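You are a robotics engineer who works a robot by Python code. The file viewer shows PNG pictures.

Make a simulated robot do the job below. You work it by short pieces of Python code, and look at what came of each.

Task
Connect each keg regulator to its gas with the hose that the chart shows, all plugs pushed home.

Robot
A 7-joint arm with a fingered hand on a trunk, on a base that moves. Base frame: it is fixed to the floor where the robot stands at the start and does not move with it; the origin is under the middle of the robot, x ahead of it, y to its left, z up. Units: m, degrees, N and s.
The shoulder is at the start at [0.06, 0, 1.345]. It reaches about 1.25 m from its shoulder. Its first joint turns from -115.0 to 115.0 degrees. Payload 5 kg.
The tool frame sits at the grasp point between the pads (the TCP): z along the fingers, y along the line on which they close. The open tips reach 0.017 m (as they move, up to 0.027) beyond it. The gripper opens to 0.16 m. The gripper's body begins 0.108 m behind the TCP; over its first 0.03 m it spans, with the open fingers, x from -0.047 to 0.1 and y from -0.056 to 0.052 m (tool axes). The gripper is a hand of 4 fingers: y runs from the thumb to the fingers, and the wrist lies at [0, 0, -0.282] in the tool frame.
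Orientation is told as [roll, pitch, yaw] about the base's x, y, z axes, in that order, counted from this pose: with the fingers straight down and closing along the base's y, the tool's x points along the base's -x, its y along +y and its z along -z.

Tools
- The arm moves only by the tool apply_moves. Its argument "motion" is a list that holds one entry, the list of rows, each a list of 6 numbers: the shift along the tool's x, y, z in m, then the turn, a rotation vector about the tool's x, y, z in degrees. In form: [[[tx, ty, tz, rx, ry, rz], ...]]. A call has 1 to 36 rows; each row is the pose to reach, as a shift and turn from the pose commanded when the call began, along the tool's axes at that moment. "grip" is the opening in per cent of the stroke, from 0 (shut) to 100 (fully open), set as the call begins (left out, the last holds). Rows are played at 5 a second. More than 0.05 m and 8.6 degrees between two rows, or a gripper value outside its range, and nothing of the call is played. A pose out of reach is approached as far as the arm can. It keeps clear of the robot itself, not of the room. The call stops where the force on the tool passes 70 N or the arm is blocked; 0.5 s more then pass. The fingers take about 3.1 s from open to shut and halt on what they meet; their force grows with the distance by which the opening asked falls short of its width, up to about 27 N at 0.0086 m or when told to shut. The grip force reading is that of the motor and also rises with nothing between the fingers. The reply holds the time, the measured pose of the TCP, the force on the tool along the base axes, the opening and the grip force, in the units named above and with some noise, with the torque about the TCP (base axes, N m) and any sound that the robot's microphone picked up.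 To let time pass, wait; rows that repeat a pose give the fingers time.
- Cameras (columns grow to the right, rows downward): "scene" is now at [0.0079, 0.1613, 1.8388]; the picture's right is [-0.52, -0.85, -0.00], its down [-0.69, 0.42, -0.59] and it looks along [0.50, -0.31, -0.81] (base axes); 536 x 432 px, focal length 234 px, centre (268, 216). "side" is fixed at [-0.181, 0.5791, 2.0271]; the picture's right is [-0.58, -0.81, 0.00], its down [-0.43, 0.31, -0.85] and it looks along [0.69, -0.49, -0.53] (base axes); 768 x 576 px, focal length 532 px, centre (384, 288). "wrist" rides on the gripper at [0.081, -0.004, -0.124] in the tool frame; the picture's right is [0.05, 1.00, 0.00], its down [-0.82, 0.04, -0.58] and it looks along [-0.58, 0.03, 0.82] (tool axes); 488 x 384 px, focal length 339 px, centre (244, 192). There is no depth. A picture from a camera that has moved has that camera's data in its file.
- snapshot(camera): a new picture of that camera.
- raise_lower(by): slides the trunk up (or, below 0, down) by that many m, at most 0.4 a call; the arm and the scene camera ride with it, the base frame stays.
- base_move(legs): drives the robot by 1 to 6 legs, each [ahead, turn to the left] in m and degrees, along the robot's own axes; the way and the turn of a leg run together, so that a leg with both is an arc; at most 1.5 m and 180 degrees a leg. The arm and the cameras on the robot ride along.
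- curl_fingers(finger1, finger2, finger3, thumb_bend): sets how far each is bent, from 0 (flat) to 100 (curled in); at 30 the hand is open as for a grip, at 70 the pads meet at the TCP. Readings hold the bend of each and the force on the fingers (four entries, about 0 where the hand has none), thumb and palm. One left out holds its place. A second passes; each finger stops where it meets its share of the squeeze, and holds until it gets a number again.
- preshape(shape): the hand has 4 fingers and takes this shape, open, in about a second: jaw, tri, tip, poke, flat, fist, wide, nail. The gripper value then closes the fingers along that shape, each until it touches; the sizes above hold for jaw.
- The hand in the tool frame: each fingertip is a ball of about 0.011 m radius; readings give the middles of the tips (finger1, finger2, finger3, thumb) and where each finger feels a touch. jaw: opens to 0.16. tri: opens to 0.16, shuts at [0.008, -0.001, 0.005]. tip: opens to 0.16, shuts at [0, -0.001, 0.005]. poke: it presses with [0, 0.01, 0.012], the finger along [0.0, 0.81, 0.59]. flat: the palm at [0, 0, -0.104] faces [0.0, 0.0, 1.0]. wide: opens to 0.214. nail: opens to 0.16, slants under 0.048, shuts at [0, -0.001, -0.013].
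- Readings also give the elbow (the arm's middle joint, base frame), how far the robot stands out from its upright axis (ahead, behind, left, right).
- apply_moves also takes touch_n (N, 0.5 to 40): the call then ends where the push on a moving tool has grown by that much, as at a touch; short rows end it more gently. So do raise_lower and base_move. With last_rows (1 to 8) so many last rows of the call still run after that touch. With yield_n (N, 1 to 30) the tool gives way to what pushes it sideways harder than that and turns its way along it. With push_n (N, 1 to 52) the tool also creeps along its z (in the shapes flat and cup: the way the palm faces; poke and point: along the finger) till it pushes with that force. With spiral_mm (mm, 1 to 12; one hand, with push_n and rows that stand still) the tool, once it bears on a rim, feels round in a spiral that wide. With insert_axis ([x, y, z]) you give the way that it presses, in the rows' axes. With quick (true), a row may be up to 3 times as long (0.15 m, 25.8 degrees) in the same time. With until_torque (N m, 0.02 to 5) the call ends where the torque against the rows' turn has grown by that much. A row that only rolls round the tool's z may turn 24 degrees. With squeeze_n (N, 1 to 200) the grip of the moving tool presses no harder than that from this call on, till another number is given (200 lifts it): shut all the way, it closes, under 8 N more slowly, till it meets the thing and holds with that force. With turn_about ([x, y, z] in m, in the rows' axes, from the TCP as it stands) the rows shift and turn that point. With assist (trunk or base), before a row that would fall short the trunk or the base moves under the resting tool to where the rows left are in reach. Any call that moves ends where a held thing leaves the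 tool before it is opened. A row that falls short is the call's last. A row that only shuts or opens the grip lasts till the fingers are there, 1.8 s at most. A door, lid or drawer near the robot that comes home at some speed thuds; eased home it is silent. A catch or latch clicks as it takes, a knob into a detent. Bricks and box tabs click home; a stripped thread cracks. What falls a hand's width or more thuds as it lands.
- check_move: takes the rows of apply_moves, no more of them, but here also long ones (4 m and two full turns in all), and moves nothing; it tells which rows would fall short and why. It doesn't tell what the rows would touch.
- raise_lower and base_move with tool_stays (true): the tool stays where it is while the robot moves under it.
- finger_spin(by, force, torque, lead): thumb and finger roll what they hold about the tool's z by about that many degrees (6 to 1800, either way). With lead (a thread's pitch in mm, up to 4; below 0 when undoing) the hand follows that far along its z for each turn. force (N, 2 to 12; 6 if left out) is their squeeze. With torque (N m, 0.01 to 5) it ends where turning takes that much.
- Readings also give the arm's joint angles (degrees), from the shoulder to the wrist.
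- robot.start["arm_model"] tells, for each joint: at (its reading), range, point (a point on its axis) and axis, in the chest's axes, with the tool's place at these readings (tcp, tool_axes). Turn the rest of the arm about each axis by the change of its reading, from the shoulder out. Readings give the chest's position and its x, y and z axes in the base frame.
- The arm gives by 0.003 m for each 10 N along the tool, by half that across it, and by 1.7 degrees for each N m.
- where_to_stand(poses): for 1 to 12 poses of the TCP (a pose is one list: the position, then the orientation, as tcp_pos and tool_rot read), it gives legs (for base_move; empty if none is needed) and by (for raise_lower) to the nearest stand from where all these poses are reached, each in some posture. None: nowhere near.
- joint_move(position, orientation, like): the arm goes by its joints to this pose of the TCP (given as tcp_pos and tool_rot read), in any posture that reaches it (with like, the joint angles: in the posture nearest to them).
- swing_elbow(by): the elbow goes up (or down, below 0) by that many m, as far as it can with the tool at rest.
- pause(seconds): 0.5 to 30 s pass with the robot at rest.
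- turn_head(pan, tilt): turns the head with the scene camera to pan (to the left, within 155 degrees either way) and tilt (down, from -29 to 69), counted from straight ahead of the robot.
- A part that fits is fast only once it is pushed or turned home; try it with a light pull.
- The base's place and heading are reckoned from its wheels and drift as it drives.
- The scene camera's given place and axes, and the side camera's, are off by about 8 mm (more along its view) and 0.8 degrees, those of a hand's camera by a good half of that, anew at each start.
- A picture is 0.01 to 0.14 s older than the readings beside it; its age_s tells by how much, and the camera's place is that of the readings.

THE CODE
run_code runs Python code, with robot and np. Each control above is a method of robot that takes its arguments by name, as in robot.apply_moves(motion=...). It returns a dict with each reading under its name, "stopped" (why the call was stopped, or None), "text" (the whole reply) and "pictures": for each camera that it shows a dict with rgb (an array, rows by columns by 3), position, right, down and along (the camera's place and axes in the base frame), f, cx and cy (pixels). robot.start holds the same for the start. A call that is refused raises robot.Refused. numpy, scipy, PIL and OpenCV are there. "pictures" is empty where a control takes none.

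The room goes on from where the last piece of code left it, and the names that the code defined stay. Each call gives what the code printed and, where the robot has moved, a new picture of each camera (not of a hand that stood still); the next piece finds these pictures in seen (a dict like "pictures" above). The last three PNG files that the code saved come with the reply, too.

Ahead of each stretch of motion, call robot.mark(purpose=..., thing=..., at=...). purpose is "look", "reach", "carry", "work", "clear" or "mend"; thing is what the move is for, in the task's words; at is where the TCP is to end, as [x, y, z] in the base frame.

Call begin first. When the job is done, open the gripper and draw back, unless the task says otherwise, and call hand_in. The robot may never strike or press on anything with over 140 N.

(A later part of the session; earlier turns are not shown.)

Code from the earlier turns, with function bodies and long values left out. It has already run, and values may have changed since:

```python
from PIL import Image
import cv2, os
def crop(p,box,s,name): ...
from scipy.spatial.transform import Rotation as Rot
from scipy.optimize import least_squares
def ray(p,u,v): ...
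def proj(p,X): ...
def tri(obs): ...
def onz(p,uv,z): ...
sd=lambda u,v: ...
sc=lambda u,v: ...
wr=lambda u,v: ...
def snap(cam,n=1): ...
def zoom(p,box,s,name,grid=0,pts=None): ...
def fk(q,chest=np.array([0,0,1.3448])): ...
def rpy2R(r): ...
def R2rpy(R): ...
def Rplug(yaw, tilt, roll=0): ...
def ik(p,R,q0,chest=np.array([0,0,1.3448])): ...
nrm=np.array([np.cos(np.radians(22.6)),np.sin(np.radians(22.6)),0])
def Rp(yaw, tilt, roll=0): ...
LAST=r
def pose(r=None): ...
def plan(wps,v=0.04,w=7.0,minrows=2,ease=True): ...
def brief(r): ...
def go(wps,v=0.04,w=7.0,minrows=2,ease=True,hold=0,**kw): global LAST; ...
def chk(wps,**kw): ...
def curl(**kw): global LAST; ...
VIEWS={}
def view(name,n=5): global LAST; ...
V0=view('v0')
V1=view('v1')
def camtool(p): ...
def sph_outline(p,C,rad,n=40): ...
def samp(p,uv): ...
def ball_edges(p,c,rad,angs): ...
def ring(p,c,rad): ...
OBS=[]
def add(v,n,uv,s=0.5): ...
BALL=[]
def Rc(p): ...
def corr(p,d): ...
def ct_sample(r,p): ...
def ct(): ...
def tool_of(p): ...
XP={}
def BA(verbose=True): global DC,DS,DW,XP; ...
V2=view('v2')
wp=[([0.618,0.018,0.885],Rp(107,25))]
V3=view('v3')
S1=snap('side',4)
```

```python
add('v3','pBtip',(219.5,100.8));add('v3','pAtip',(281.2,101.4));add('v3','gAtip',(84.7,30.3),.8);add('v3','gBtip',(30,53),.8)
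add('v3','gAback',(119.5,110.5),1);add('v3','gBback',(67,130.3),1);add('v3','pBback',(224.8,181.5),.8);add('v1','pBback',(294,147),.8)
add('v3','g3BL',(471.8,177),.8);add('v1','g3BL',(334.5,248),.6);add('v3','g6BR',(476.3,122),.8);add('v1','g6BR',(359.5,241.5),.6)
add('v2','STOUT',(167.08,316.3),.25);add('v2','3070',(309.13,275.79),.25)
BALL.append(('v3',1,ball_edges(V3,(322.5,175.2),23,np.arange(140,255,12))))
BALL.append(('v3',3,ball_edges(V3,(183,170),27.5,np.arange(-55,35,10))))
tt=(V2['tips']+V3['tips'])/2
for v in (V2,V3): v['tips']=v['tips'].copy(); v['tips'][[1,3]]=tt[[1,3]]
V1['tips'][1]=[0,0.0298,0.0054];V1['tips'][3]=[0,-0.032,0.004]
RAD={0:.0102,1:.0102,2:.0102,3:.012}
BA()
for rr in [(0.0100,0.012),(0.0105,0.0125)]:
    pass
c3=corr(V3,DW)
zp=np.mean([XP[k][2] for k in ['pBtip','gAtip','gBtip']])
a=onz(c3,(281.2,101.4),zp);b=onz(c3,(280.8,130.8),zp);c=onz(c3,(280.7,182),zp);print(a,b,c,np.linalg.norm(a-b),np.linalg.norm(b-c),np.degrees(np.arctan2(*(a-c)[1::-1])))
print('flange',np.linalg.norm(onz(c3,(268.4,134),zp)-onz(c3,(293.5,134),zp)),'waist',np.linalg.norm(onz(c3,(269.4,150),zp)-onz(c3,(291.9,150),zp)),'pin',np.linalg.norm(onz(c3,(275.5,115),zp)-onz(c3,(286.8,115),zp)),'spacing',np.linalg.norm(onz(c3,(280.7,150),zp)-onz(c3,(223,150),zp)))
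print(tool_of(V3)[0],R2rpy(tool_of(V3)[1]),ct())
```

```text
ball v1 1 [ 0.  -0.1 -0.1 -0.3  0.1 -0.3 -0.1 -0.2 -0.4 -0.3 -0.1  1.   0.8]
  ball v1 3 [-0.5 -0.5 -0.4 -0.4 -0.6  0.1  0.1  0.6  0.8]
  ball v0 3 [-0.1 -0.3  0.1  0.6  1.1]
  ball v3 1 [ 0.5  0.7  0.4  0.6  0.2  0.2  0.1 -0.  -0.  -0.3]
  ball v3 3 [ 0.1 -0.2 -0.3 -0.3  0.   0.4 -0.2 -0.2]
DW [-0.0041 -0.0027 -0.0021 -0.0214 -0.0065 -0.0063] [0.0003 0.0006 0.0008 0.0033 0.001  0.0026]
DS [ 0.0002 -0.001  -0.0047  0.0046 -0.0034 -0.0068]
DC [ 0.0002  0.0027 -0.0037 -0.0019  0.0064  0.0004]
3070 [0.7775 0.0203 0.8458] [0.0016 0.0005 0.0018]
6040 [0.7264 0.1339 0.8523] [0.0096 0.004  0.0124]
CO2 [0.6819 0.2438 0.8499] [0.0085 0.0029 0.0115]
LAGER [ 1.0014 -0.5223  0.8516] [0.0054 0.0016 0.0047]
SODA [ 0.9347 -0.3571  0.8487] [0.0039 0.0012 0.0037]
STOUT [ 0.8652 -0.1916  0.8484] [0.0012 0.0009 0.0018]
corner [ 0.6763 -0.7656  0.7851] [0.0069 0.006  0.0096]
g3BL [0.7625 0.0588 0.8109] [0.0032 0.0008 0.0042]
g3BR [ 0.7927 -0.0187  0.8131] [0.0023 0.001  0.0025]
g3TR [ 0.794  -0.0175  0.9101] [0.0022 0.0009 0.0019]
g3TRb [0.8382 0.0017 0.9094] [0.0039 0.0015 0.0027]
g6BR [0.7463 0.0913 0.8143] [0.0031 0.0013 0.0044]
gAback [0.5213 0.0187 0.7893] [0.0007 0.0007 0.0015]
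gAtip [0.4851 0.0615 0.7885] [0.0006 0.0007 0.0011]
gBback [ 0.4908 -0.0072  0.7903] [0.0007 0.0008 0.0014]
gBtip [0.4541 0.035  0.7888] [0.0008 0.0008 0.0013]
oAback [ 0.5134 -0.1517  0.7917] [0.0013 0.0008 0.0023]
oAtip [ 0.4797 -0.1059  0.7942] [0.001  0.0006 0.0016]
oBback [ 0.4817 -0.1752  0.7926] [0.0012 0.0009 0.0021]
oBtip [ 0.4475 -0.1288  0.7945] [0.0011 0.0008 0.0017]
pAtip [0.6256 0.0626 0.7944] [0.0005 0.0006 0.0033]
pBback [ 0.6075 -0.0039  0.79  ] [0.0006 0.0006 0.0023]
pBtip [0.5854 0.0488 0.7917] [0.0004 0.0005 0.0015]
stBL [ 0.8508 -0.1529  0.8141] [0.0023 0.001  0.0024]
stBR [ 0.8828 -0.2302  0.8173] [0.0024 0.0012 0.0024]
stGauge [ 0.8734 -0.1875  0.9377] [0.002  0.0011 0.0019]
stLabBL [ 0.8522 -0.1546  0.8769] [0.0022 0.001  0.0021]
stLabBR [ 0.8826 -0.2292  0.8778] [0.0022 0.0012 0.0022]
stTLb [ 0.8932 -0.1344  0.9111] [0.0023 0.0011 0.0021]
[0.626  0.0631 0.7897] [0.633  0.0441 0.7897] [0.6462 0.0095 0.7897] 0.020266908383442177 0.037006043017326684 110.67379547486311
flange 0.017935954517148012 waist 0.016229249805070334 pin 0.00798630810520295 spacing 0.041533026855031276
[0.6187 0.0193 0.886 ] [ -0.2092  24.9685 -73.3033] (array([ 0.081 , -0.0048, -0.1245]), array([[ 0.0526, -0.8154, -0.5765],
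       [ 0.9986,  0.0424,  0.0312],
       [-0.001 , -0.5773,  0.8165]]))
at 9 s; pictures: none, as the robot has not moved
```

```python
def edge_line(p,a,b,n=40,w=4):
    a=np.array(a,float);b=np.array(b,float);d=(b-a)/np.linalg.norm(b-a);nn=np.array([-d[1],d[0]]);out=[]
    for t in np.linspace(0,1,n):
        c=a+(b-a)*t; rr=np.arange(-w,w,0.1)
        g=np.mean([samp(p,c+k*d+rr[:,None]*nn).mean(1) for k in (-2,-1,0,1,2)],0)
        lo,hi=g[:10].mean(),g[-10:].mean()
        i=np.argmax((g-(lo+hi)/2)*np.sign(hi-lo)>0); out.append(c+rr[i]*nn)
    return np.array(out)
E=edge_line(V0,(85,183),(482,55))
co=np.polyfit(E[:,0],E[:,1],1); print(np.round(E[:,1]-np.polyval(co,E[:,0]),1))
E2=edge_line(V0,(82,191),(172,305),20)
co=np.polyfit(E2[:,0],E2[:,1],1); print(np.round(E2[:,1]-np.polyval(co,E2[:,0]),1))
```

```text
[ 0.1  0.1 -0.   0.   0.   0.1 -0.  -0.   0.   0.  -0.1  0.1 -0.  -0.  -0.1 -0.1 -0.1 -0.  -0.  -0.   0.  -0.1 -0.1  0.1 -0.  -0.   0.   0.  -0.1
 -0.   0.1  0.  -0.1  0.1  0.1  0.1 -0.   0.1 -0.1 -0.1]
[ 0.  -0.2 -0.   0.2 -0.  -0.  -0.  -0.   0.1 -0.   0.1 -0.1 -0.1  0.1  0.1  0.1 -0.1 -0.1 -0.1  0.1]
at 9 s; pictures: none, as the robot has not moved
```

```python
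SOCK=['CO2','6040','3070','STOUT','SODA','LAGER']
FREEF=True
def BA(verbose=True,show=None):
    global DW,DS,DC,XP,DV,FS,ZP,ZS,PYAW,PD
    names=sorted({n for v,n,_,_ in OBS if sum(1 for o in OBS if o[1]==n)>=2})
    X0=[XP[n] if n in XP else tri([(VIEWS[v],uv) for v,m,uv,s in OBS if m==n])[0] for n in names]
    wv=[v for v in VIEWS if v not in('side','scene') and (any(o[0]==v for o in OBS) or any(b[0]==v for b in BALL))]
    N0=23; N1=N0+6*len(wv)
    base={v:Rc(VIEWS[v]) for v in wv+['side','scene']}
    def cam(v,d,fs=0):
        p=VIEWS[v];M=base[v];M2=M@Rot.from_rotvec(d[3:6]).as_matrix()
        return dict(position=p['position']+M@d[:3],right=M2[:,0],down=M2[:,1],along=M2[:,2],f=p['f']*(1+fs),cx=p['cx'],cy=p['cy'])
    TO={v:tool_of(VIEWS[v]) for v in wv}
    def f(x,det=False):
        dv=dict(zip(wv,x[N0:N1].reshape(-1,6)))
        c={v:cam(v,x[:6]+dv[v],x[18]) for v in wv}; c['side']=cam('side',x[6:12]); c['scene']=cam('scene',x[12:18])
        X=dict(zip(names,x[N1:].reshape(-1,3))); res=[]
        for v,n,uv,s in OBS:
            if n in X:
                e=proj(c[v],X[n])-uv; res+=list(e/s)
                if det and np.abs(e/s).max()>2: print('  big',v,n,e)
        for v,i,E in BALL:
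            cc=cam(v,x[:6],x[18])
            a,R=TO[v]; C=a+R@VIEWS[v]['tips'][i]; d=C-cc['position']; D=np.linalg.norm(d)
            ee=[(np.arccos(ray(cc,*e)[1]@d/D)-np.arcsin(RAD[i]/D))*339 for e in E]
            res+=list(np.array(ee)/(1.0*np.sqrt(len(E)/2)))
            if det and not show: print('  ball',v,i,np.round(ee,1))
        nn=np.array([np.cos(x[21]),np.sin(x[21]),0])
        for n in names:
            if n.endswith('tip') or n.endswith('back'): res.append((X[n][2]-x[19])/0.0007)
            if n in SOCK: res+= [(X[n][2]-x[20])/0.0003,(X[n]@nn-x[22])/0.0003]
        res+=list(x[:3]/0.005)+list(x[3:6]/0.008)+list(x[6:9]/0.01)+list(x[9:12]/0.014)+list(x[12:15]/0.01)+list(x[15:18]/0.014)+[x[18]/0.005]
        res+=list((x[N0:N1].reshape(-1,6)/np.array([.0005]*3+[.0012]*3)).ravel())
        return np.array(res)
    x0=np.r_[DW,DS,DC,0,0.79,0.845,0.39,0.724,np.zeros(6*len(wv)),np.ravel(X0)]
    s=least_squares(f,x0,x_scale=0.01,loss='soft_l1',f_scale=2,max_nfev=25)
    DW,DS,DC=s.x[:6],s.x[6:12],s.x[12:18]; FS,ZP,ZS,PYAW,PD=s.x[18:23]; XP=dict(zip(names,s.x[N1:].reshape(-1,3))); DV=dict(zip(wv,s.x[N0:N1].reshape(-1,6)))
    sd_=np.sqrt(np.diag(np.linalg.inv(s.jac.T@s.jac)))
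    if verbose:
        f(s.x,True); print('cost',s.cost,'DW',DW,sd_[:6]);print('FS,ZP,ZS,yaw,PD',s.x[18:23],sd_[18:23],np.degrees(PYAW))
        for v in wv: print(v,DV[v]*1000)
        for i,n in enumerate(names):
            if show is None or n in show: print(n,XP[n],sd_[N1+3*i:N1+3+3*i])
def cw(p):
    q=corr(p,DW); q['f']=p['f']*(1+FS); return q
BA()
```

```text
ball v1 1 [ 0.4  0.3  0.2 -0.1  0.2 -0.2 -0.1 -0.3 -0.6 -0.5 -0.4  0.6  0.4]
  ball v1 3 [-0.4 -0.4 -0.4 -0.4 -0.7 -0.  -0.1  0.3  0.6]
  ball v0 3 [0.6 0.2 0.4 0.7 0.9]
  ball v3 1 [ 0.8  1.   0.6  0.8  0.3  0.2 -0.  -0.2 -0.3 -0.6]
  ball v3 3 [ 0.2 -0.1 -0.3 -0.4 -0.1  0.3 -0.4 -0.4]
cost 20.94993436582513 DW [-0.0042 -0.0018 -0.0023 -0.0159 -0.0063 -0.0017] [0.0004 0.0006 0.0012 0.0034 0.0021 0.0028]
FS,ZP,ZS,yaw,PD [0.0012 0.7911 0.8445 0.3941 0.7252] [0.0041 0.0013 0.0021 0.0049 0.0021] 22.581654907151748
v0 [-0.1944 -0.0601 -0.1892 -0.3364 -0.0652 -0.1741]
v1 [ 0.3161  0.3023  0.5543 -0.553   0.1842  0.901 ]
v2 [ 0.1278 -0.0724  0.0886  0.3672  0.492   0.0176]
v3 [-0.4617  0.1144 -0.228  -0.0172 -0.8521 -0.5844]
3070 [0.7771 0.0199 0.8444] [0.0014 0.0009 0.0021]
6040 [0.7308 0.1315 0.8445] [0.0019 0.0021 0.0021]
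CO2 [0.6848 0.2421 0.8445] [0.0022 0.002  0.0021]
LAGER [ 1.0036 -0.5246  0.8445] [0.003  0.0021 0.0021]
SODA [ 0.9345 -0.3584  0.8445] [0.0022 0.0016 0.0021]
STOUT [ 0.8656 -0.1926  0.8446] [0.0016 0.0012 0.0021]
corner [ 0.6785 -0.7701  0.7751] [0.0066 0.0063 0.0088]
g3BL [0.7627 0.0584 0.8099] [0.0037 0.0011 0.005 ]
g3BR [ 0.7934 -0.019   0.8106] [0.0026 0.0012 0.0028]
g3TR [ 0.7948 -0.0181  0.908 ] [0.0024 0.0011 0.0023]
g3TRb [0.8392 0.0009 0.9072] [0.0041 0.0017 0.0031]
g6BR [0.7468 0.0911 0.8132] [0.0036 0.0016 0.0051]
gAback [0.5209 0.0191 0.7908] [0.0009 0.0008 0.0015]
gAtip [0.485  0.0621 0.7906] [0.0009 0.0008 0.0014]
gBback [ 0.4903 -0.0065  0.791 ] [0.001  0.0009 0.0014]
gBtip [0.4541 0.0359 0.7907] [0.0011 0.0009 0.0014]
oAback [ 0.5127 -0.1508  0.791 ] [0.0013 0.001  0.0015]
oAtip [ 0.4797 -0.1049  0.7914] [0.0011 0.0008 0.0015]
oBback [ 0.4811 -0.1743  0.7911] [0.0013 0.001  0.0015]
oBtip [ 0.4472 -0.1275  0.7914] [0.0012 0.001  0.0015]
pAtip [0.6253 0.063  0.7912] [0.0008 0.0007 0.0015]
pBback [ 0.6066 -0.0036  0.791 ] [0.0009 0.0007 0.0015]
pBtip [0.5849 0.0491 0.7915] [0.0007 0.0007 0.0015]
stBL [ 0.8509 -0.1536  0.811 ] [0.0026 0.0013 0.0027]
stBR [ 0.8827 -0.2311  0.8137] [0.0027 0.0015 0.0027]
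stGauge [ 0.8737 -0.1887  0.9347] [0.0023 0.0013 0.0022]
stLabBL [ 0.8524 -0.1555  0.874 ] [0.0024 0.0013 0.0024]
stLabBR [ 0.8826 -0.2303  0.8745] [0.0025 0.0014 0.0025]
stTLb [ 0.8936 -0.1355  0.9082] [0.0026 0.0013 0.0024]
at 9 s; pictures: none, as the robot has not moved
```

```python
def uv2(yaw): return np.array([np.cos(np.radians(yaw)),np.sin(np.radians(yaw)),0])
UP=np.array([0,0,1.])
def tcp_for(pinch,R,pt=(0,-0.001,0.0047)): return np.array(pinch)-R@np.array(pt)
robot.mark(purpose='reach',thing='purple hose plug',at=[0.638,0.028,0.80])
curl(finger3=12,thumb_bend=66,finger2=62)
Rg=Rp(108,22); G=np.array([0.6385,0.0284,0.7955])
go([(tcp_for(G+UP*0.04,Rg),Rg)],v=0.008,hold=2)
V4=view('v4'); ct_sample(LAST,V4)
zoom(V4,(0,0,488,384),2.5,'b.png',20)
```

```text
stopped None | time 9.9 | tcp_pos [0.6176, 0.0193, 0.8856] | tool_rot [-0.2, 25.1, -73.1] | wrist_force [-0.1, -0.6, -0.6] | wrist_torque [0.01, -0.02, 0.02] | gripper_width 0.1124 | finger_force 0.0 | bend [21.0, 62.0, 63.0, 66.0] | finger forces [0.0, 0.0, 0.0, 0.1, 0.1, 0.0] | fingertips [[0.0303, 0.1029, -0.0004], [0.0, 0.0276, 0.0058], [-0.03, 0.0247, 0.0088], [-0.0006, -0.0215, 0.004]] | joint angles [27.7, 60.7, 22.9, 108.2, 3.3, 26.6, -33.7] | 
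  >> mean force: [0.2, -0.05, -0.08]
stopped None | time 12.5 | tcp_pos [0.6407, 0.0271, 0.8398] | tool_rot [0.2, 22.2, -72.0] | wrist_force [-0.4, 0.1, -1.2] | wrist_torque [0.01, 0.02, 0.03] | gripper_width 0.1125 | finger_force 0.0 | bend [21.0, 62.0, 12.0, 66.0] | finger forces [0.1, 0.0, 0.1, 0.0, 0.0, 0.0] | fingertips [[0.0303, 0.1029, -0.0004], [0.0, 0.0276, 0.0058], [-0.0312, 0.1128, -0.006], [-0.0006, -0.0215, 0.004]] | joint angles [23.2, 65.0, 20.2, 103.6, 2.0, 24.3, -32.3] | 
  >> mean force: [-0.3, -0.1, 0.06]
at 13 s; pictures: scene, wrist, side, b.png
```

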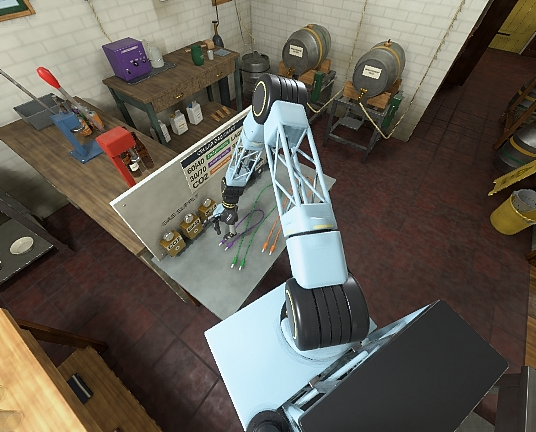

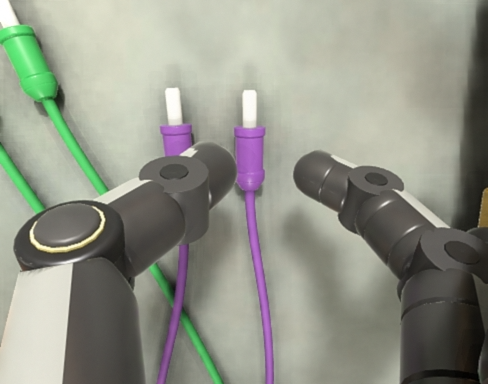

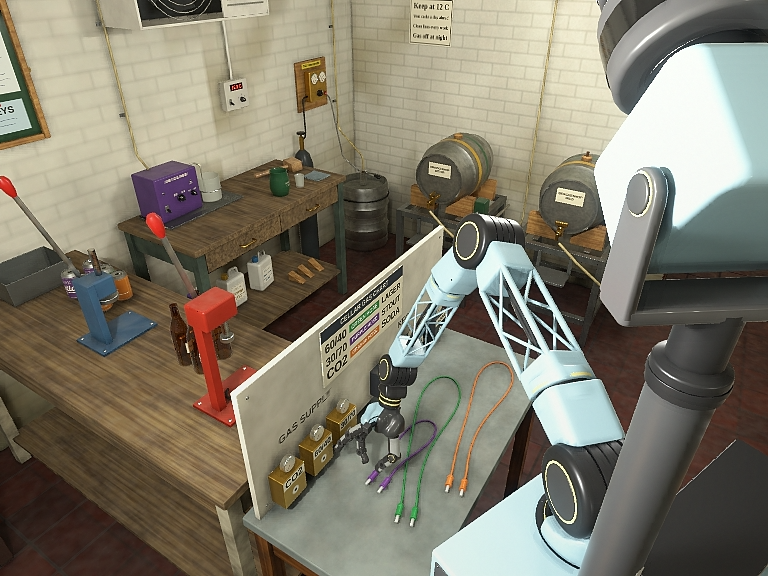

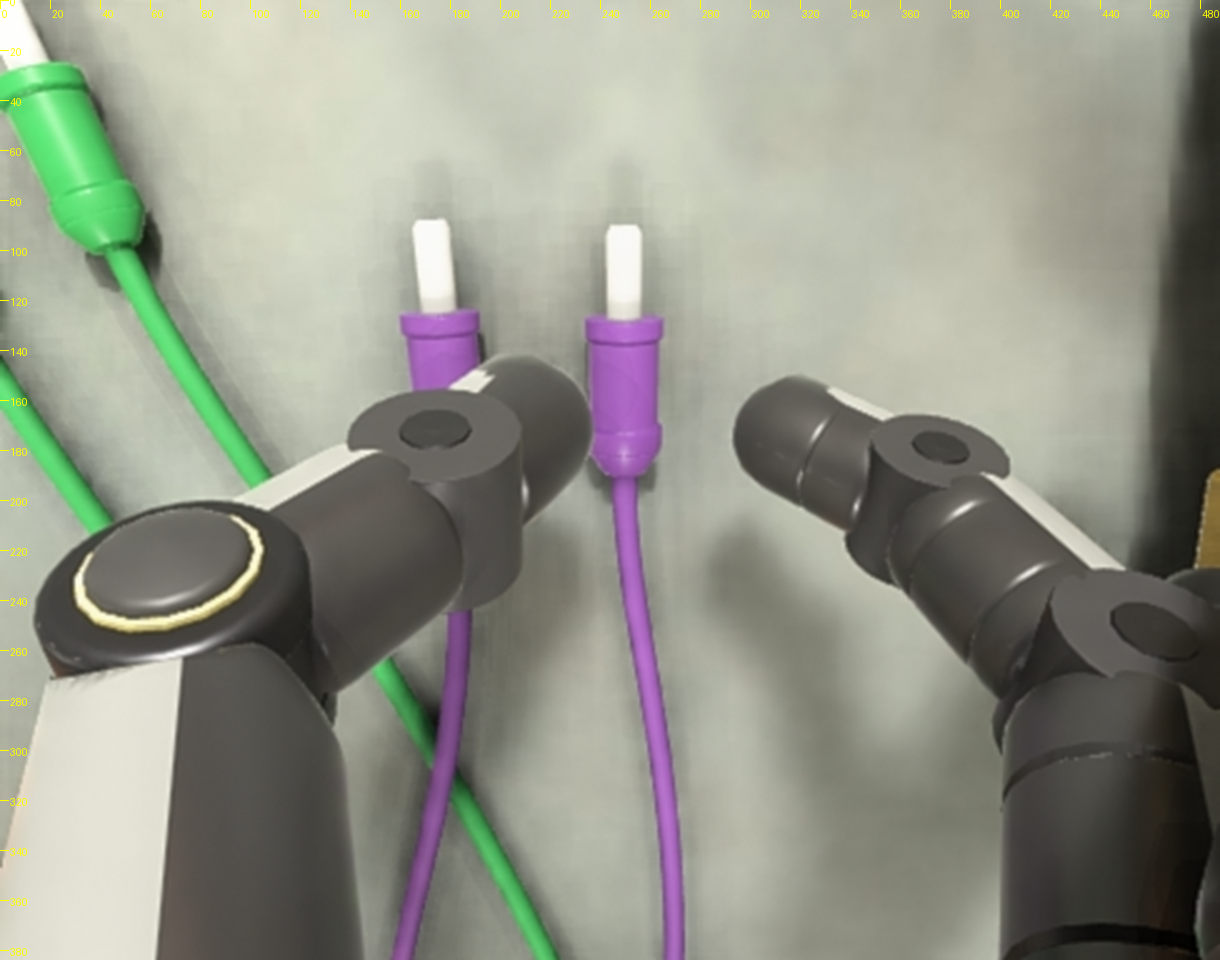

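```python
from scipy.optimize import minimize
PROF_B=[(0,.009),(-.0045,.009),(-.00451,.008),(-.025,.008),(-.02501,.009),(-.0295,.009),(-.037,.0052)]
PROF_P=[(0,.004),(.019,.004),(.020,.0033)]
TH=np.linspace(0,2*np.pi,28,endpoint=False)
def axis_of(yaw,pitch): return uv2(yaw)*np.cos(np.radians(pitch))+UP*np.sin(np.radians(pitch))
def hulls(c,F,ax,prof):
    e1=np.cross(ax,UP);e1/=np.linalg.norm(e1);e2=np.cross(ax,e1)
    circ=np.cos(TH)[:,None]*e1+np.sin(TH)[:,None]*e2
    rings=[proj(c,F+s*ax+r*circ) for s,r in prof]
    return [cv2.convexHull(np.vstack([rings[i],rings[i+1]]).astype(np.float32))[:,0] for i in range(len(prof)-1)]
def render(c,F,ax,box,S=6):
    w,h=box[2]-box[0],box[3]-box[1]; out=[]
    for prof in (PROF_B,PROF_P):
        m=np.zeros((h*S,w*S),np.uint8)
        for H in hulls(c,F,ax,prof): cv2.fillConvexPoly(m,np.round(((H-box[:2])*S-0.5)*16).astype(np.int32),255,cv2.LINE_AA,4)
        out.append(cv2.erode(m,np.ones((3,3),np.uint8)).astype(np.float32)/255)
    b,p=out; p=p*(1-b)
    return [cv2.GaussianBlur(cv2.resize(m,(w,h),interpolation=cv2.INTER_AREA),(0,0),0.7) for m in (b,p)]
def masks(p,col):
    a=p['rgb'].astype(np.float32);R_,G_,B_=a[...,0],a[...,1],a[...,2];mx=a.max(2);mn=a.min(2)
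    k={'p':np.minimum(R_,B_)-G_,'g':G_-np.maximum(R_,B_),'o':R_-B_-20}[col]
    body=np.clip((k+3)/{'p':45,'g':60,'o':110}[col],0,1)
    pin=np.clip((mn-185)/45,0,1)
    dc=((mx<115)&(mx-mn<25)).astype(np.uint8)
    return body,pin,1-cv2.dilate(dc,np.ones((3,3),np.uint8)).astype(np.float32)
def fitplug(p,col,F0_,yaw0,pitch0=0,free='xyw',name='a.png',zs=7,wpin=1.0):
    c=cw(p); F0_=np.array(F0_,float); ax=axis_of(yaw0,pitch0)
    allp=np.vstack(hulls(c,F0_,ax,PROF_B)+hulls(c,F0_,ax,PROF_P))
    box=np.r_[np.maximum(allp.min(0)-14,0),np.minimum(allp.max(0)+14,[488,384])].astype(int)
    B,Pn,Wt=[m[box[1]:box[3],box[0]:box[2]] for m in masks(p,col)]
    idx=['xyzwp'.index(k) for k in free]; sc_=np.array([.001,.001,.001,2,3])
    def un(x):
        v=np.zeros(5);v[idx]=x;v*=sc_; return F0_+v[:3],yaw0+v[3],pitch0+v[4]
    def f(x):
        F,y,pt=un(x); b,pn=render(c,F,axis_of(y,pt),box)
        return np.r_[((b-B)*Wt).ravel(),(wpin*(pn-Pn)*Wt).ravel()]
    x=np.zeros(len(idx))
    for it in range(25):
        r0=f(x); J=np.array([(f(x+0.15*e)-f(x-0.15*e))/0.3 for e in np.eye(len(x))]).T
        dx=-np.linalg.solve(J.T@J+0.5*np.eye(len(x)),J.T@r0); x+=np.clip(dx,-1.5,1.5)
        if np.abs(dx).max()<0.01: break
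    F,y,pt=un(x); ax=axis_of(y,pt)
    if name:
        bx=(max(box[0]-25,0),box[1],min(box[2]+25,488),box[3])
        im=np.array(zoom(p,bx,zs,None,10))
        for H in hulls(c,F,ax,PROF_B)+hulls(c,F,ax,PROF_P): cv2.polylines(im,[np.round((H-bx[:2])*zs).astype(np.int32)],True,(255,0,0),1)
        Image.fromarray(im).save(name)
    return F,y,pt
FA=fitplug(V4,'p',[0.6325,0.0443,ZP],110.7); print(FA)
print(fitplug(V4,'p',[0.6325,0.0443,ZP],110.7,free='xyzw',name=None))
print(fitplug(V3,'p',[0.6325,0.0443,ZP],110.7,name=None))
FB=fitplug(V3,'p',[0.592,0.030,ZP],112,name='b.png'); print(FB)
a,R=tool_of(V4); print(a,R2rpy(R))
th=a+R@np.array([-0.0003,-0.0215,0.004]); print('thumb',th,'lat to A',(th-FA[0])@uv2(FA[1]-90),'axial',(th-FA[0])@uv2(FA[1]),'lat to B',(th-FB[0])@uv2(FB[1]-90))
zoom(V4,(150,80,350,220),6,'c.png',10,sph_outline(cw(V4),th,0.012,24)+sph_outline(cw(V4),a+R@np.array([0,0.0272,0.0058]),0.0102,24))
```

```text
(array([0.6321, 0.0445, 0.7911]), np.float64(110.81407516075706), np.float64(0.0))
(array([0.632 , 0.0446, 0.7942]), np.float64(110.60844767289484), np.float64(0.0))
(array([0.6331, 0.0443, 0.7911]), np.float64(110.17650009452922), np.float64(0.0))
(array([0.5931, 0.0307, 0.7911]), np.float64(113.10130690034012), np.float64(0.0))
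[0.6405 0.0271 0.8399] [  0.1019  22.0919 -72.1358]
thumb [0.6196 0.0217 0.836 ] lat to A -0.019809666358837286 axial -0.016897916484176847 lat to B 0.020903571290221423
at 13 s; pictures: a.png, b.png, c.png
```

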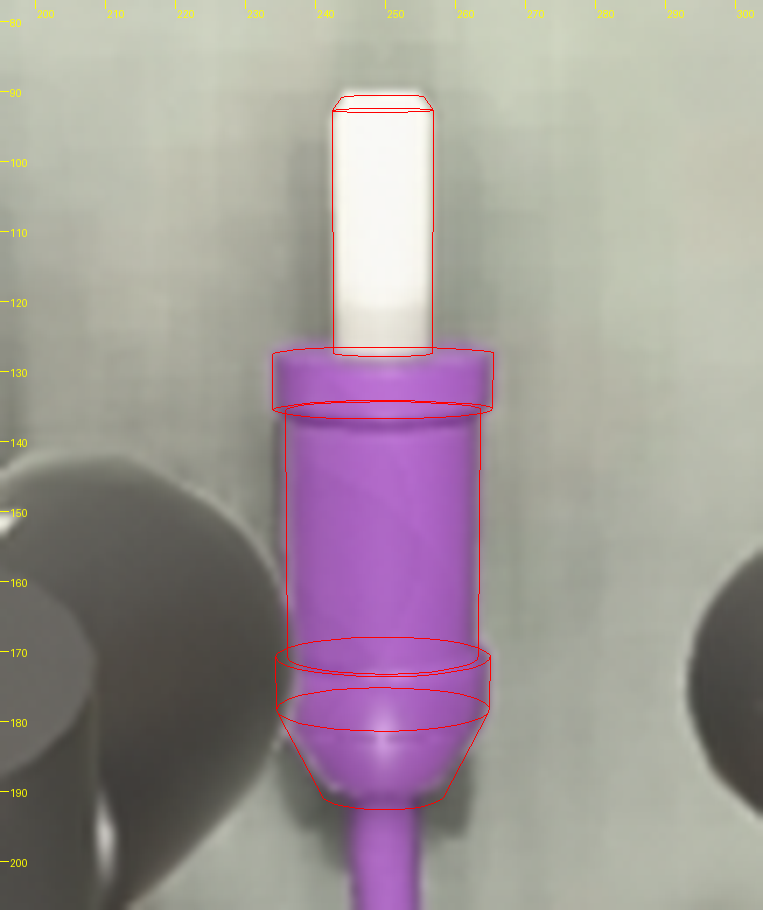

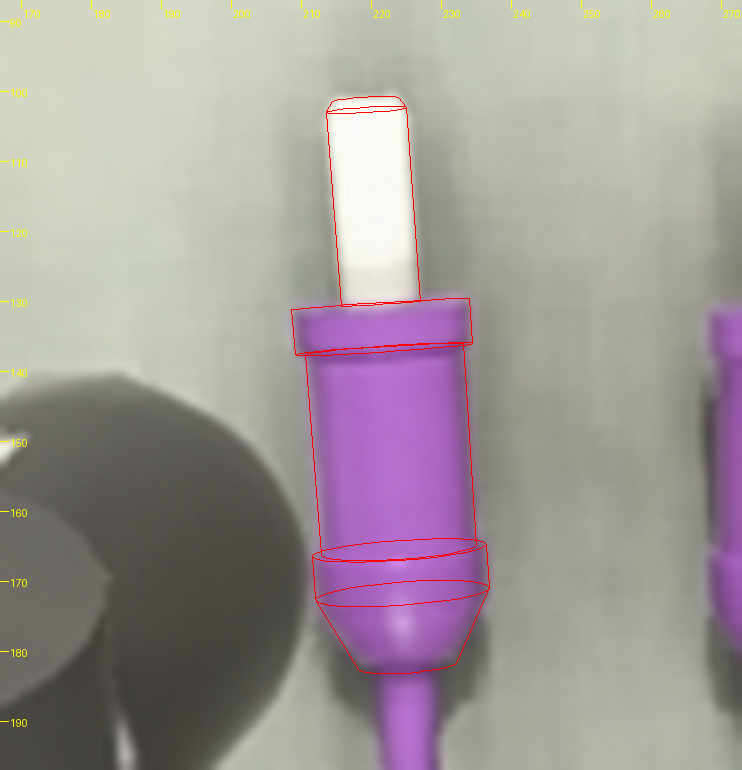

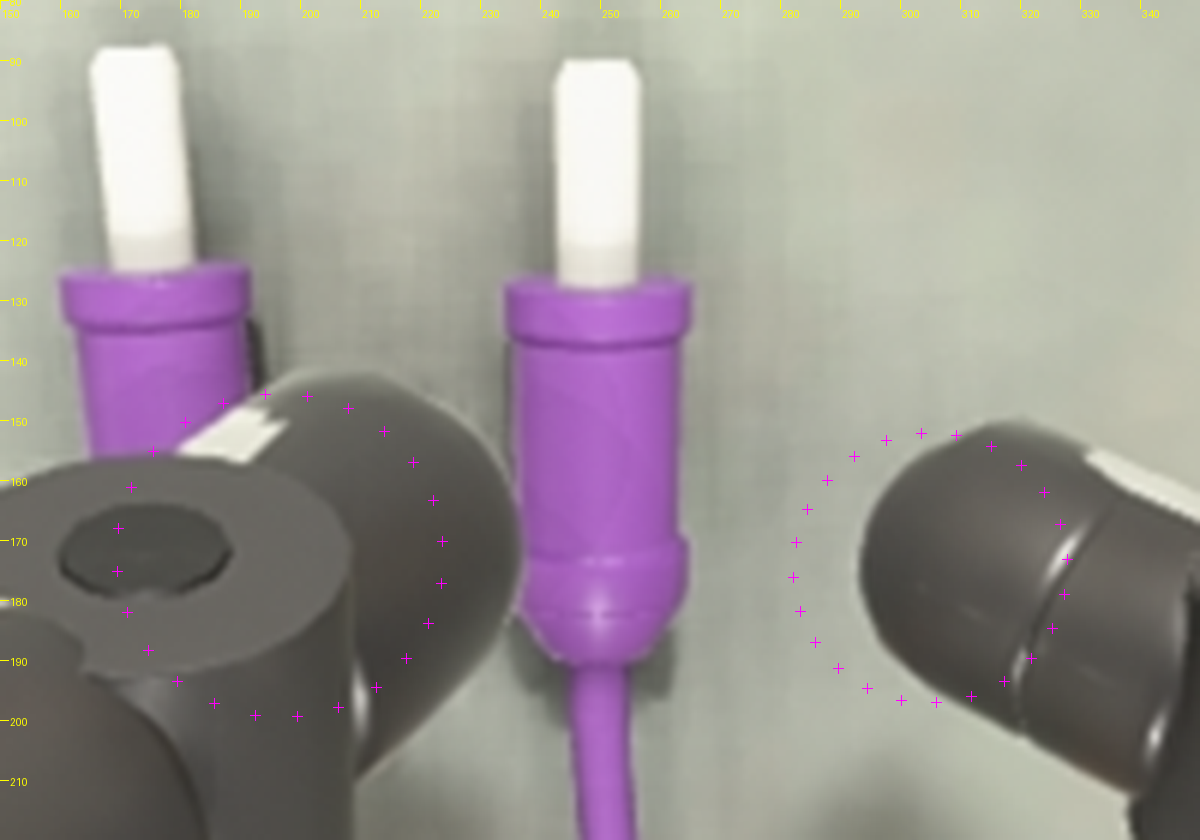

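```python
def settrue(p):
    # use the noise-free camera pose as the present tool pose
    global LAST
    a,R=tool_of(p); LAST=dict(LAST); LAST['tcp_pos']=a; LAST['tool_rot']=R2rpy(R); return a,R
a,R=settrue(V4)
robot.mark(purpose='reach',thing='purple hose plug',at=[float(x) for x in a-UP*0.042])
go([(a-UP*0.044,R)],v=0.004,touch_n=3,ease=False)
V5=view('v5'); ct_sample(LAST,V5); print(tool_of(V5)[0],R2rpy(tool_of(V5)[1]))
zoom(V5,(100,40,400,260),4,'a.png',20)
```

```text
stopped stopped in row 12: the force on the tool changed by as much as was asked; the commanded pose now lies on the row's line, as far along as the tool got | time 15.6 | tcp_pos [0.6417, 0.0262, 0.8006] | tool_rot [0.2, 22.2, -72.0] | wrist_force [-0.6, -1.4, 1.1] | wrist_torque [-0.03, -0.01, 0.01] | gripper_width 0.1124 | finger_force 0.9 | bend [21.0, 62.0, 12.0, 66.0] | finger forces [0.0, 0.1, 0.0, 0.0, 1.3, 0.1] | fingertips [[0.0303, 0.1029, -0.0004], [0.0, 0.0276, 0.0058], [-0.0312, 0.1128, -0.006], [-0.0006, -0.0215, 0.004]] | joint angles [22.8, 69.3, 19.5, 100.7, 1.4, 23.0, -33.0] | 
  >> touch: [-, -, -, [-0.007, -0.0234, 0.0189]]
  >> stopped in row 12: the force on the tool changed by as much as was asked; the commanded pose now lies on the row's line, as far along as the tool got
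[0.6427 0.0265 0.7995] [  0.0644  22.0907 -72.0869]
at 16 s; pictures: scene, wrist, side, a.png
```

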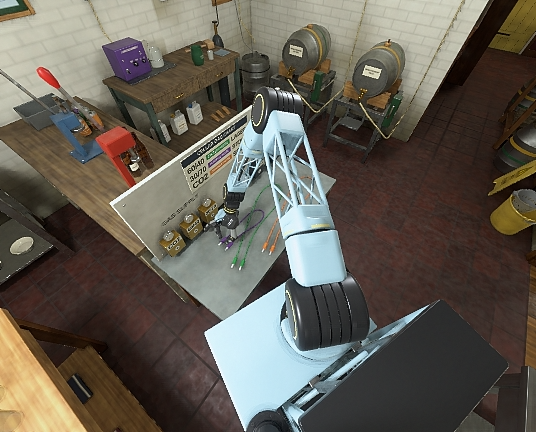

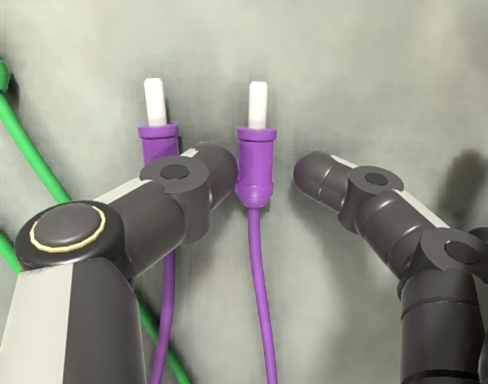

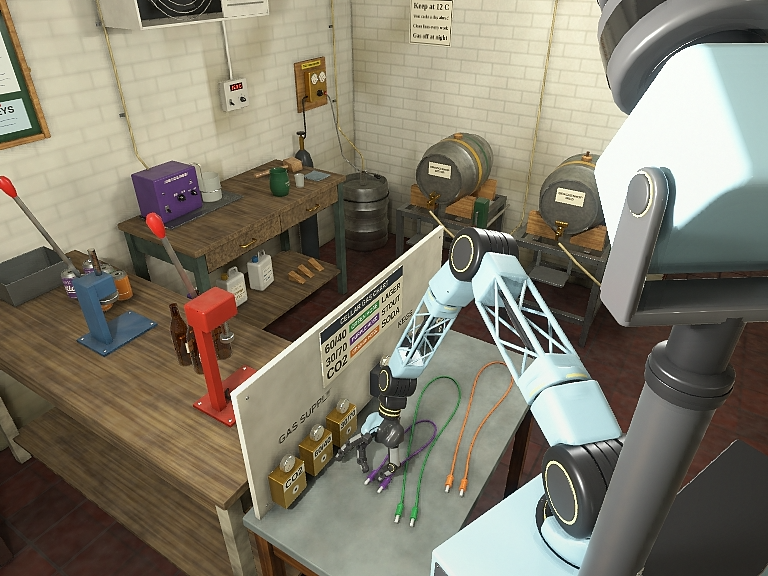

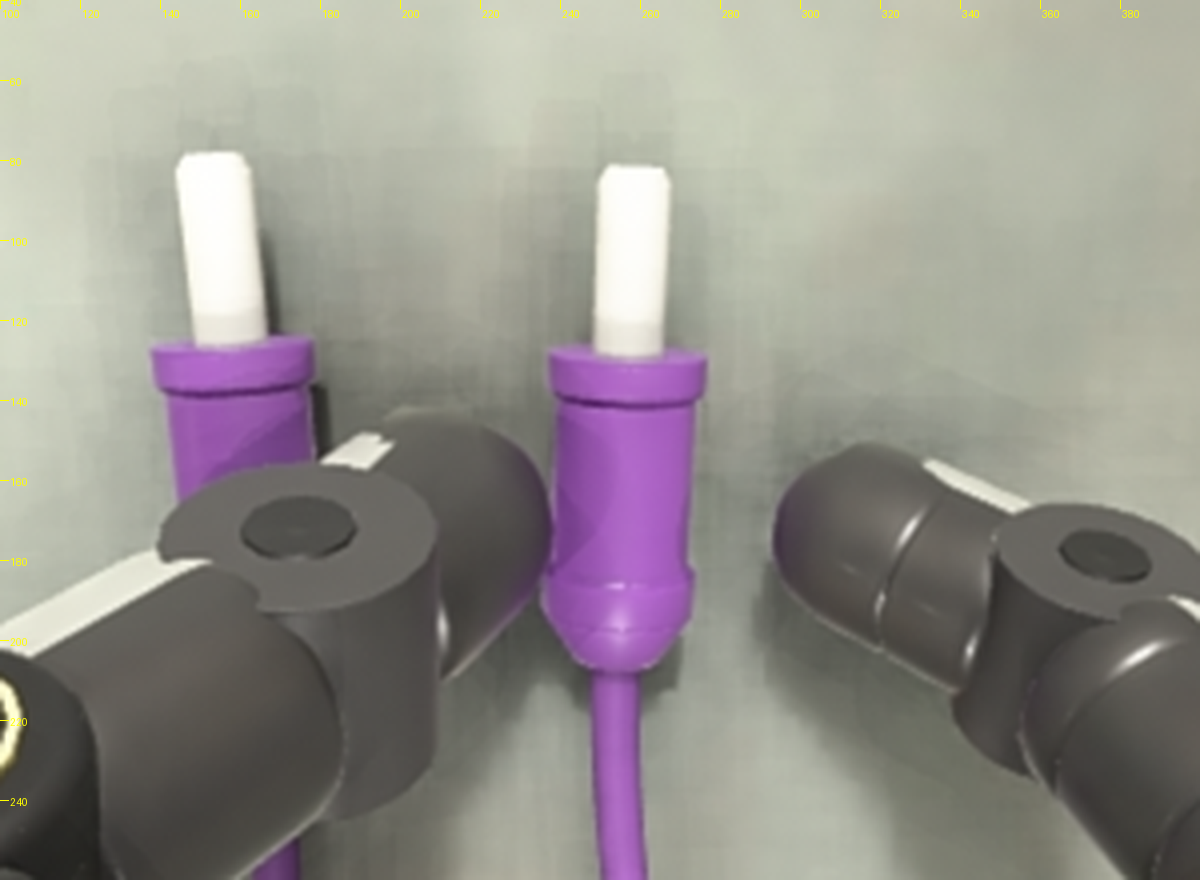

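```python
print(fitplug(V5,'p',[0.634,0.045,ZP],109,name=None), fitplug(V5,'p',[0.634,0.045,ZP],109,free='xyzw',name=None))
curl(finger2=78,thumb_bend=76)
V6=view('v6'); ct_sample(LAST,V6); print(tool_of(V6)[0],R2rpy(tool_of(V6)[1]))
print(fitplug(V6,'p',[0.634,0.045,ZP],109,name='b.png'))
zoom(V6,(100,40,400,260),4,'a.png',20)
```

```text
(array([0.6357, 0.0463, 0.7911]), np.float64(108.81729030353303), np.float64(0.0)) (array([0.6356, 0.0463, 0.7932]), np.float64(108.68269188006558), np.float64(0.0))
stopped None | time 16.6 | tcp_pos [0.6416, 0.0264, 0.8004] | tool_rot [0.3, 22.2, -72.0] | wrist_force [-0.5, -0.2, -0.6] | wrist_torque [0.03, 0.0, 0.0] | gripper_width 0.1035 | finger_force 10.3 | bend [21.0, 66.0, 12.0, 69.0] | finger forces [0.0, 9.9, 0.1, 0.0, 10.5, 0.0] | fingertips [[0.0303, 0.1029, -0.0004], [0.0003, 0.0209, 0.0041], [-0.0312, 0.1128, -0.006], [0.0001, -0.0125, 0.0017]] | joint angles [22.8, 69.3, 19.6, 100.7, 1.4, 22.9, -33.0] | 
  >> mean force: [0.09, -0.13, 0.63]
  >> touch: [-, [-0.0014, 0.0127, 0.0065], -, [-0.0015, -0.0021, 0.0055]]
[0.6425 0.0266 0.7993] [  0.1473  22.1135 -72.0661]
(array([0.6402, 0.0475, 0.7911]), np.float64(110.62671116987461), np.float64(0.0))
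at 17 s; pictures: scene, wrist, side, b.png, a.png
```

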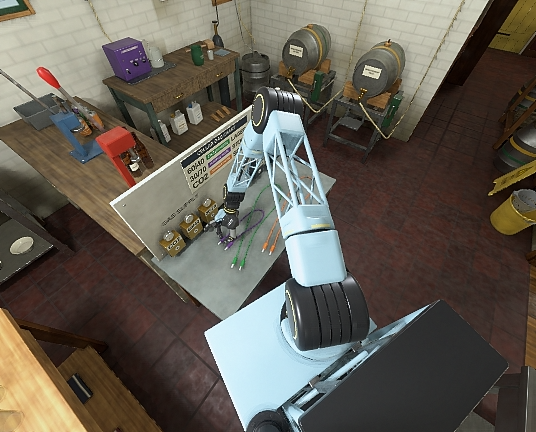

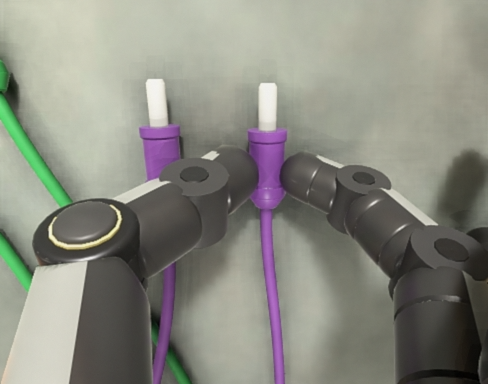

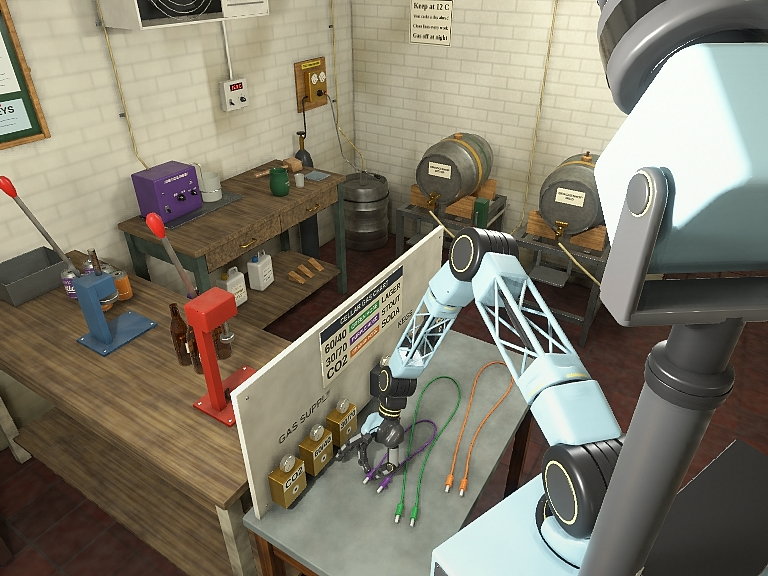

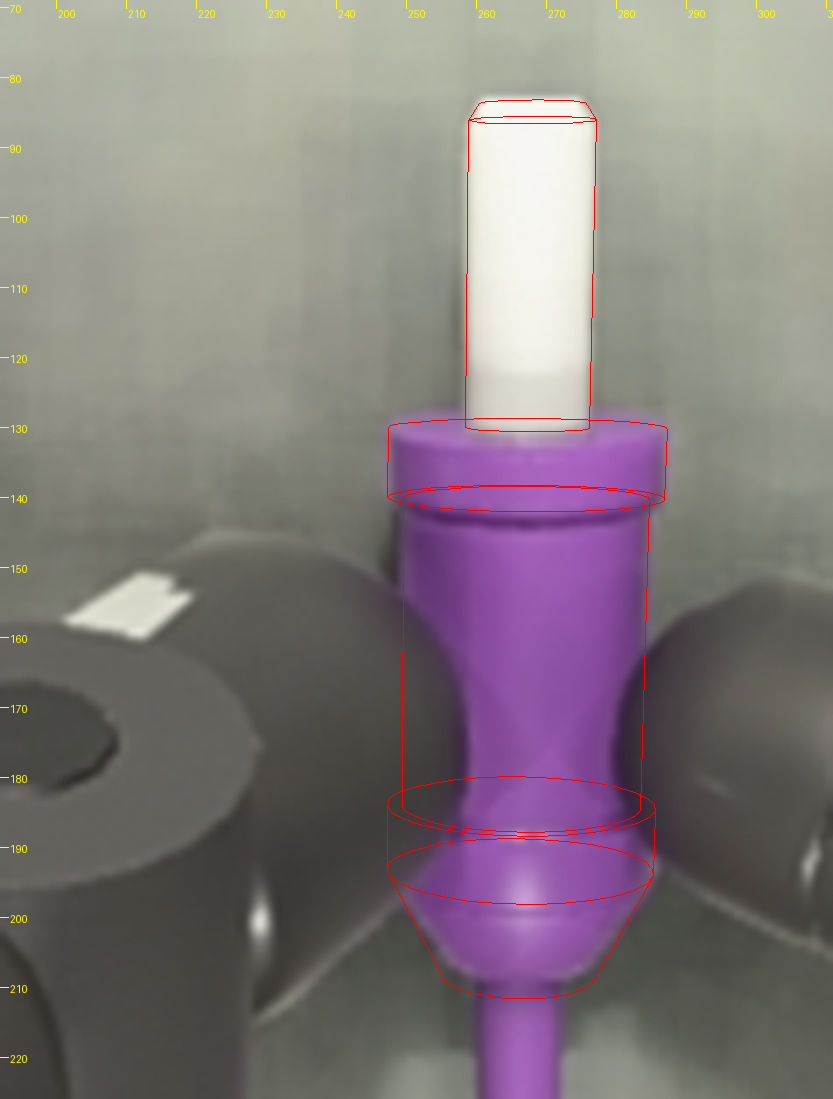

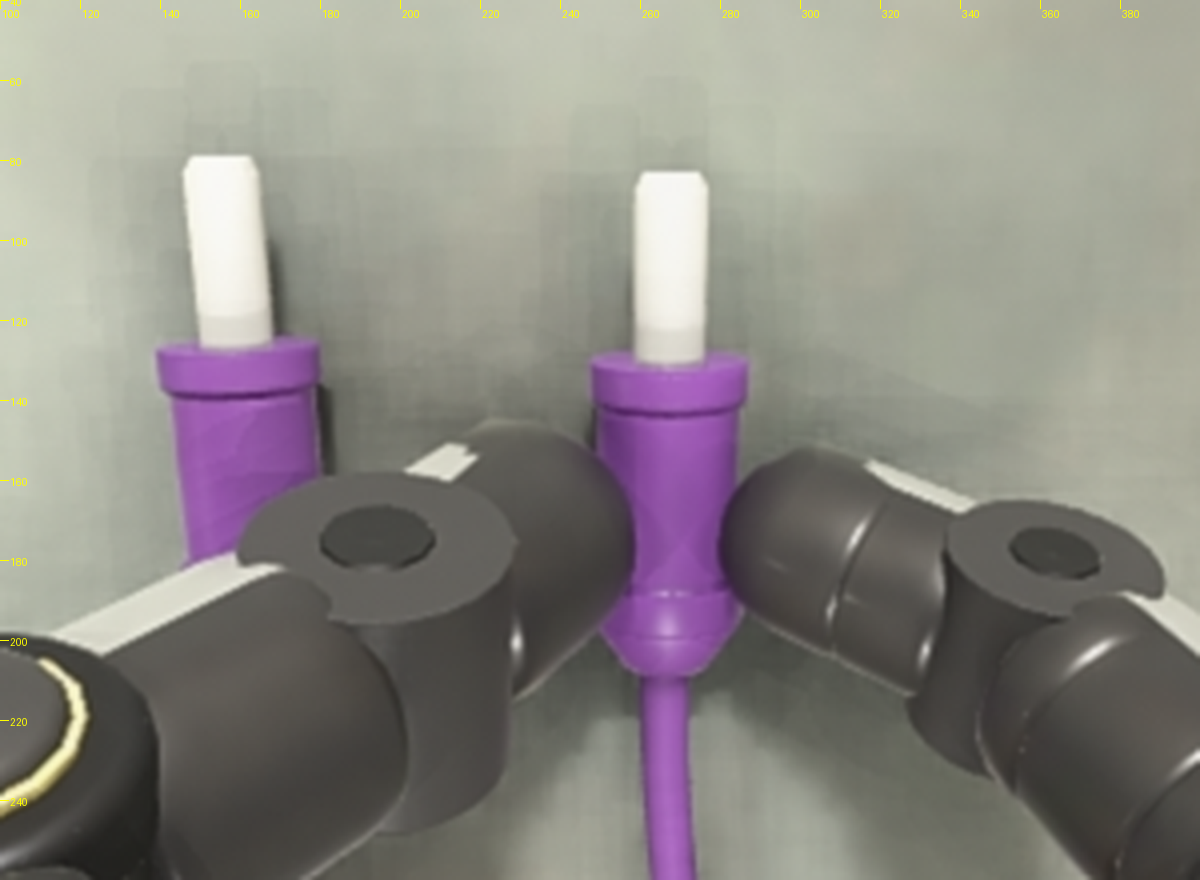

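```python
def inhand(p,col,prev,free='xyw',name='b.png'):
    # prev: (F,axis) in tool frame
    a,R=tool_of(p); F=a+R@prev[0]; ax=R@prev[1]
    F,y,pt=fitplug(p,col,F,np.degrees(np.arctan2(ax[1],ax[0])),np.degrees(np.arcsin(ax[2])),free=free,name=name)
    h=(R.T@(F-a),R.T@axis_of(y,pt)); print('in hand',h[0],h[1],'world',F,round(y,1),round(pt,1)); return h
a,R=tool_of(V6); F,y,pt=fitplug(V6,'p',[0.640,0.047,ZP],110,name=None)
H=(R.T@(F-a),R.T@axis_of(y,0)); print(H)
inhand(V6,'p',H,'xyzwp',None)
a,R=settrue(V6)
robot.mark(purpose='carry',thing='purple hose plug',at=[0.79,-0.22,0.87])
go([(a+UP*0.02-nrm*0.004,R),(a+UP*0.075-nrm*0.015+uv2(-68)*0.02,R)],v=0.012)
V7=view('v7'); ct_sample(LAST,V7)
inhand(V7,'p',H,'xyzwp')
zoom(V7,(100,40,400,260),4,'a.png',20)
```

```text
(array([0.016 , 0.0042, 0.0154]), array([ 0.9253, -0.0502,  0.3759]))
in hand [0.0165 0.0041 0.0143] [ 0.9104 -0.0468  0.4111] world [0.6401 0.0475 0.7923] 110.6 -2.2
stopped None | time 18.8 | tcp_pos [0.6351, 0.0025, 0.8761] | tool_rot [0.3, 22.2, -72.0] | wrist_force [0.4, 0.2, -0.2] | wrist_torque [0.03, 0.02, 0.0] | gripper_width 0.1035 | finger_force 9.8 | bend [21.0, 66.0, 12.0, 69.0] | finger forces [0.0, 9.8, 0.0, 0.1, 10.3, 0.0] | fingertips [[0.0303, 0.1029, -0.0004], [0.0001, 0.0203, 0.0037], [-0.0312, 0.1128, -0.006], [0.0001, -0.0125, 0.0017]] | joint angles [26.0, 61.2, 20.8, 105.9, 1.6, 26.4, -33.2] | 
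  >> touch: [-, [-0.0012, 0.0131, 0.0074], -, [-0.0012, -0.0022, 0.0059]]
in hand [0.0154 0.0045 0.0184] [ 0.8996 -0.045   0.4344] world [0.6328 0.0252 0.864 ] 110.5 -3.7
at 19 s; pictures: scene, wrist, side, b.png, a.png
```

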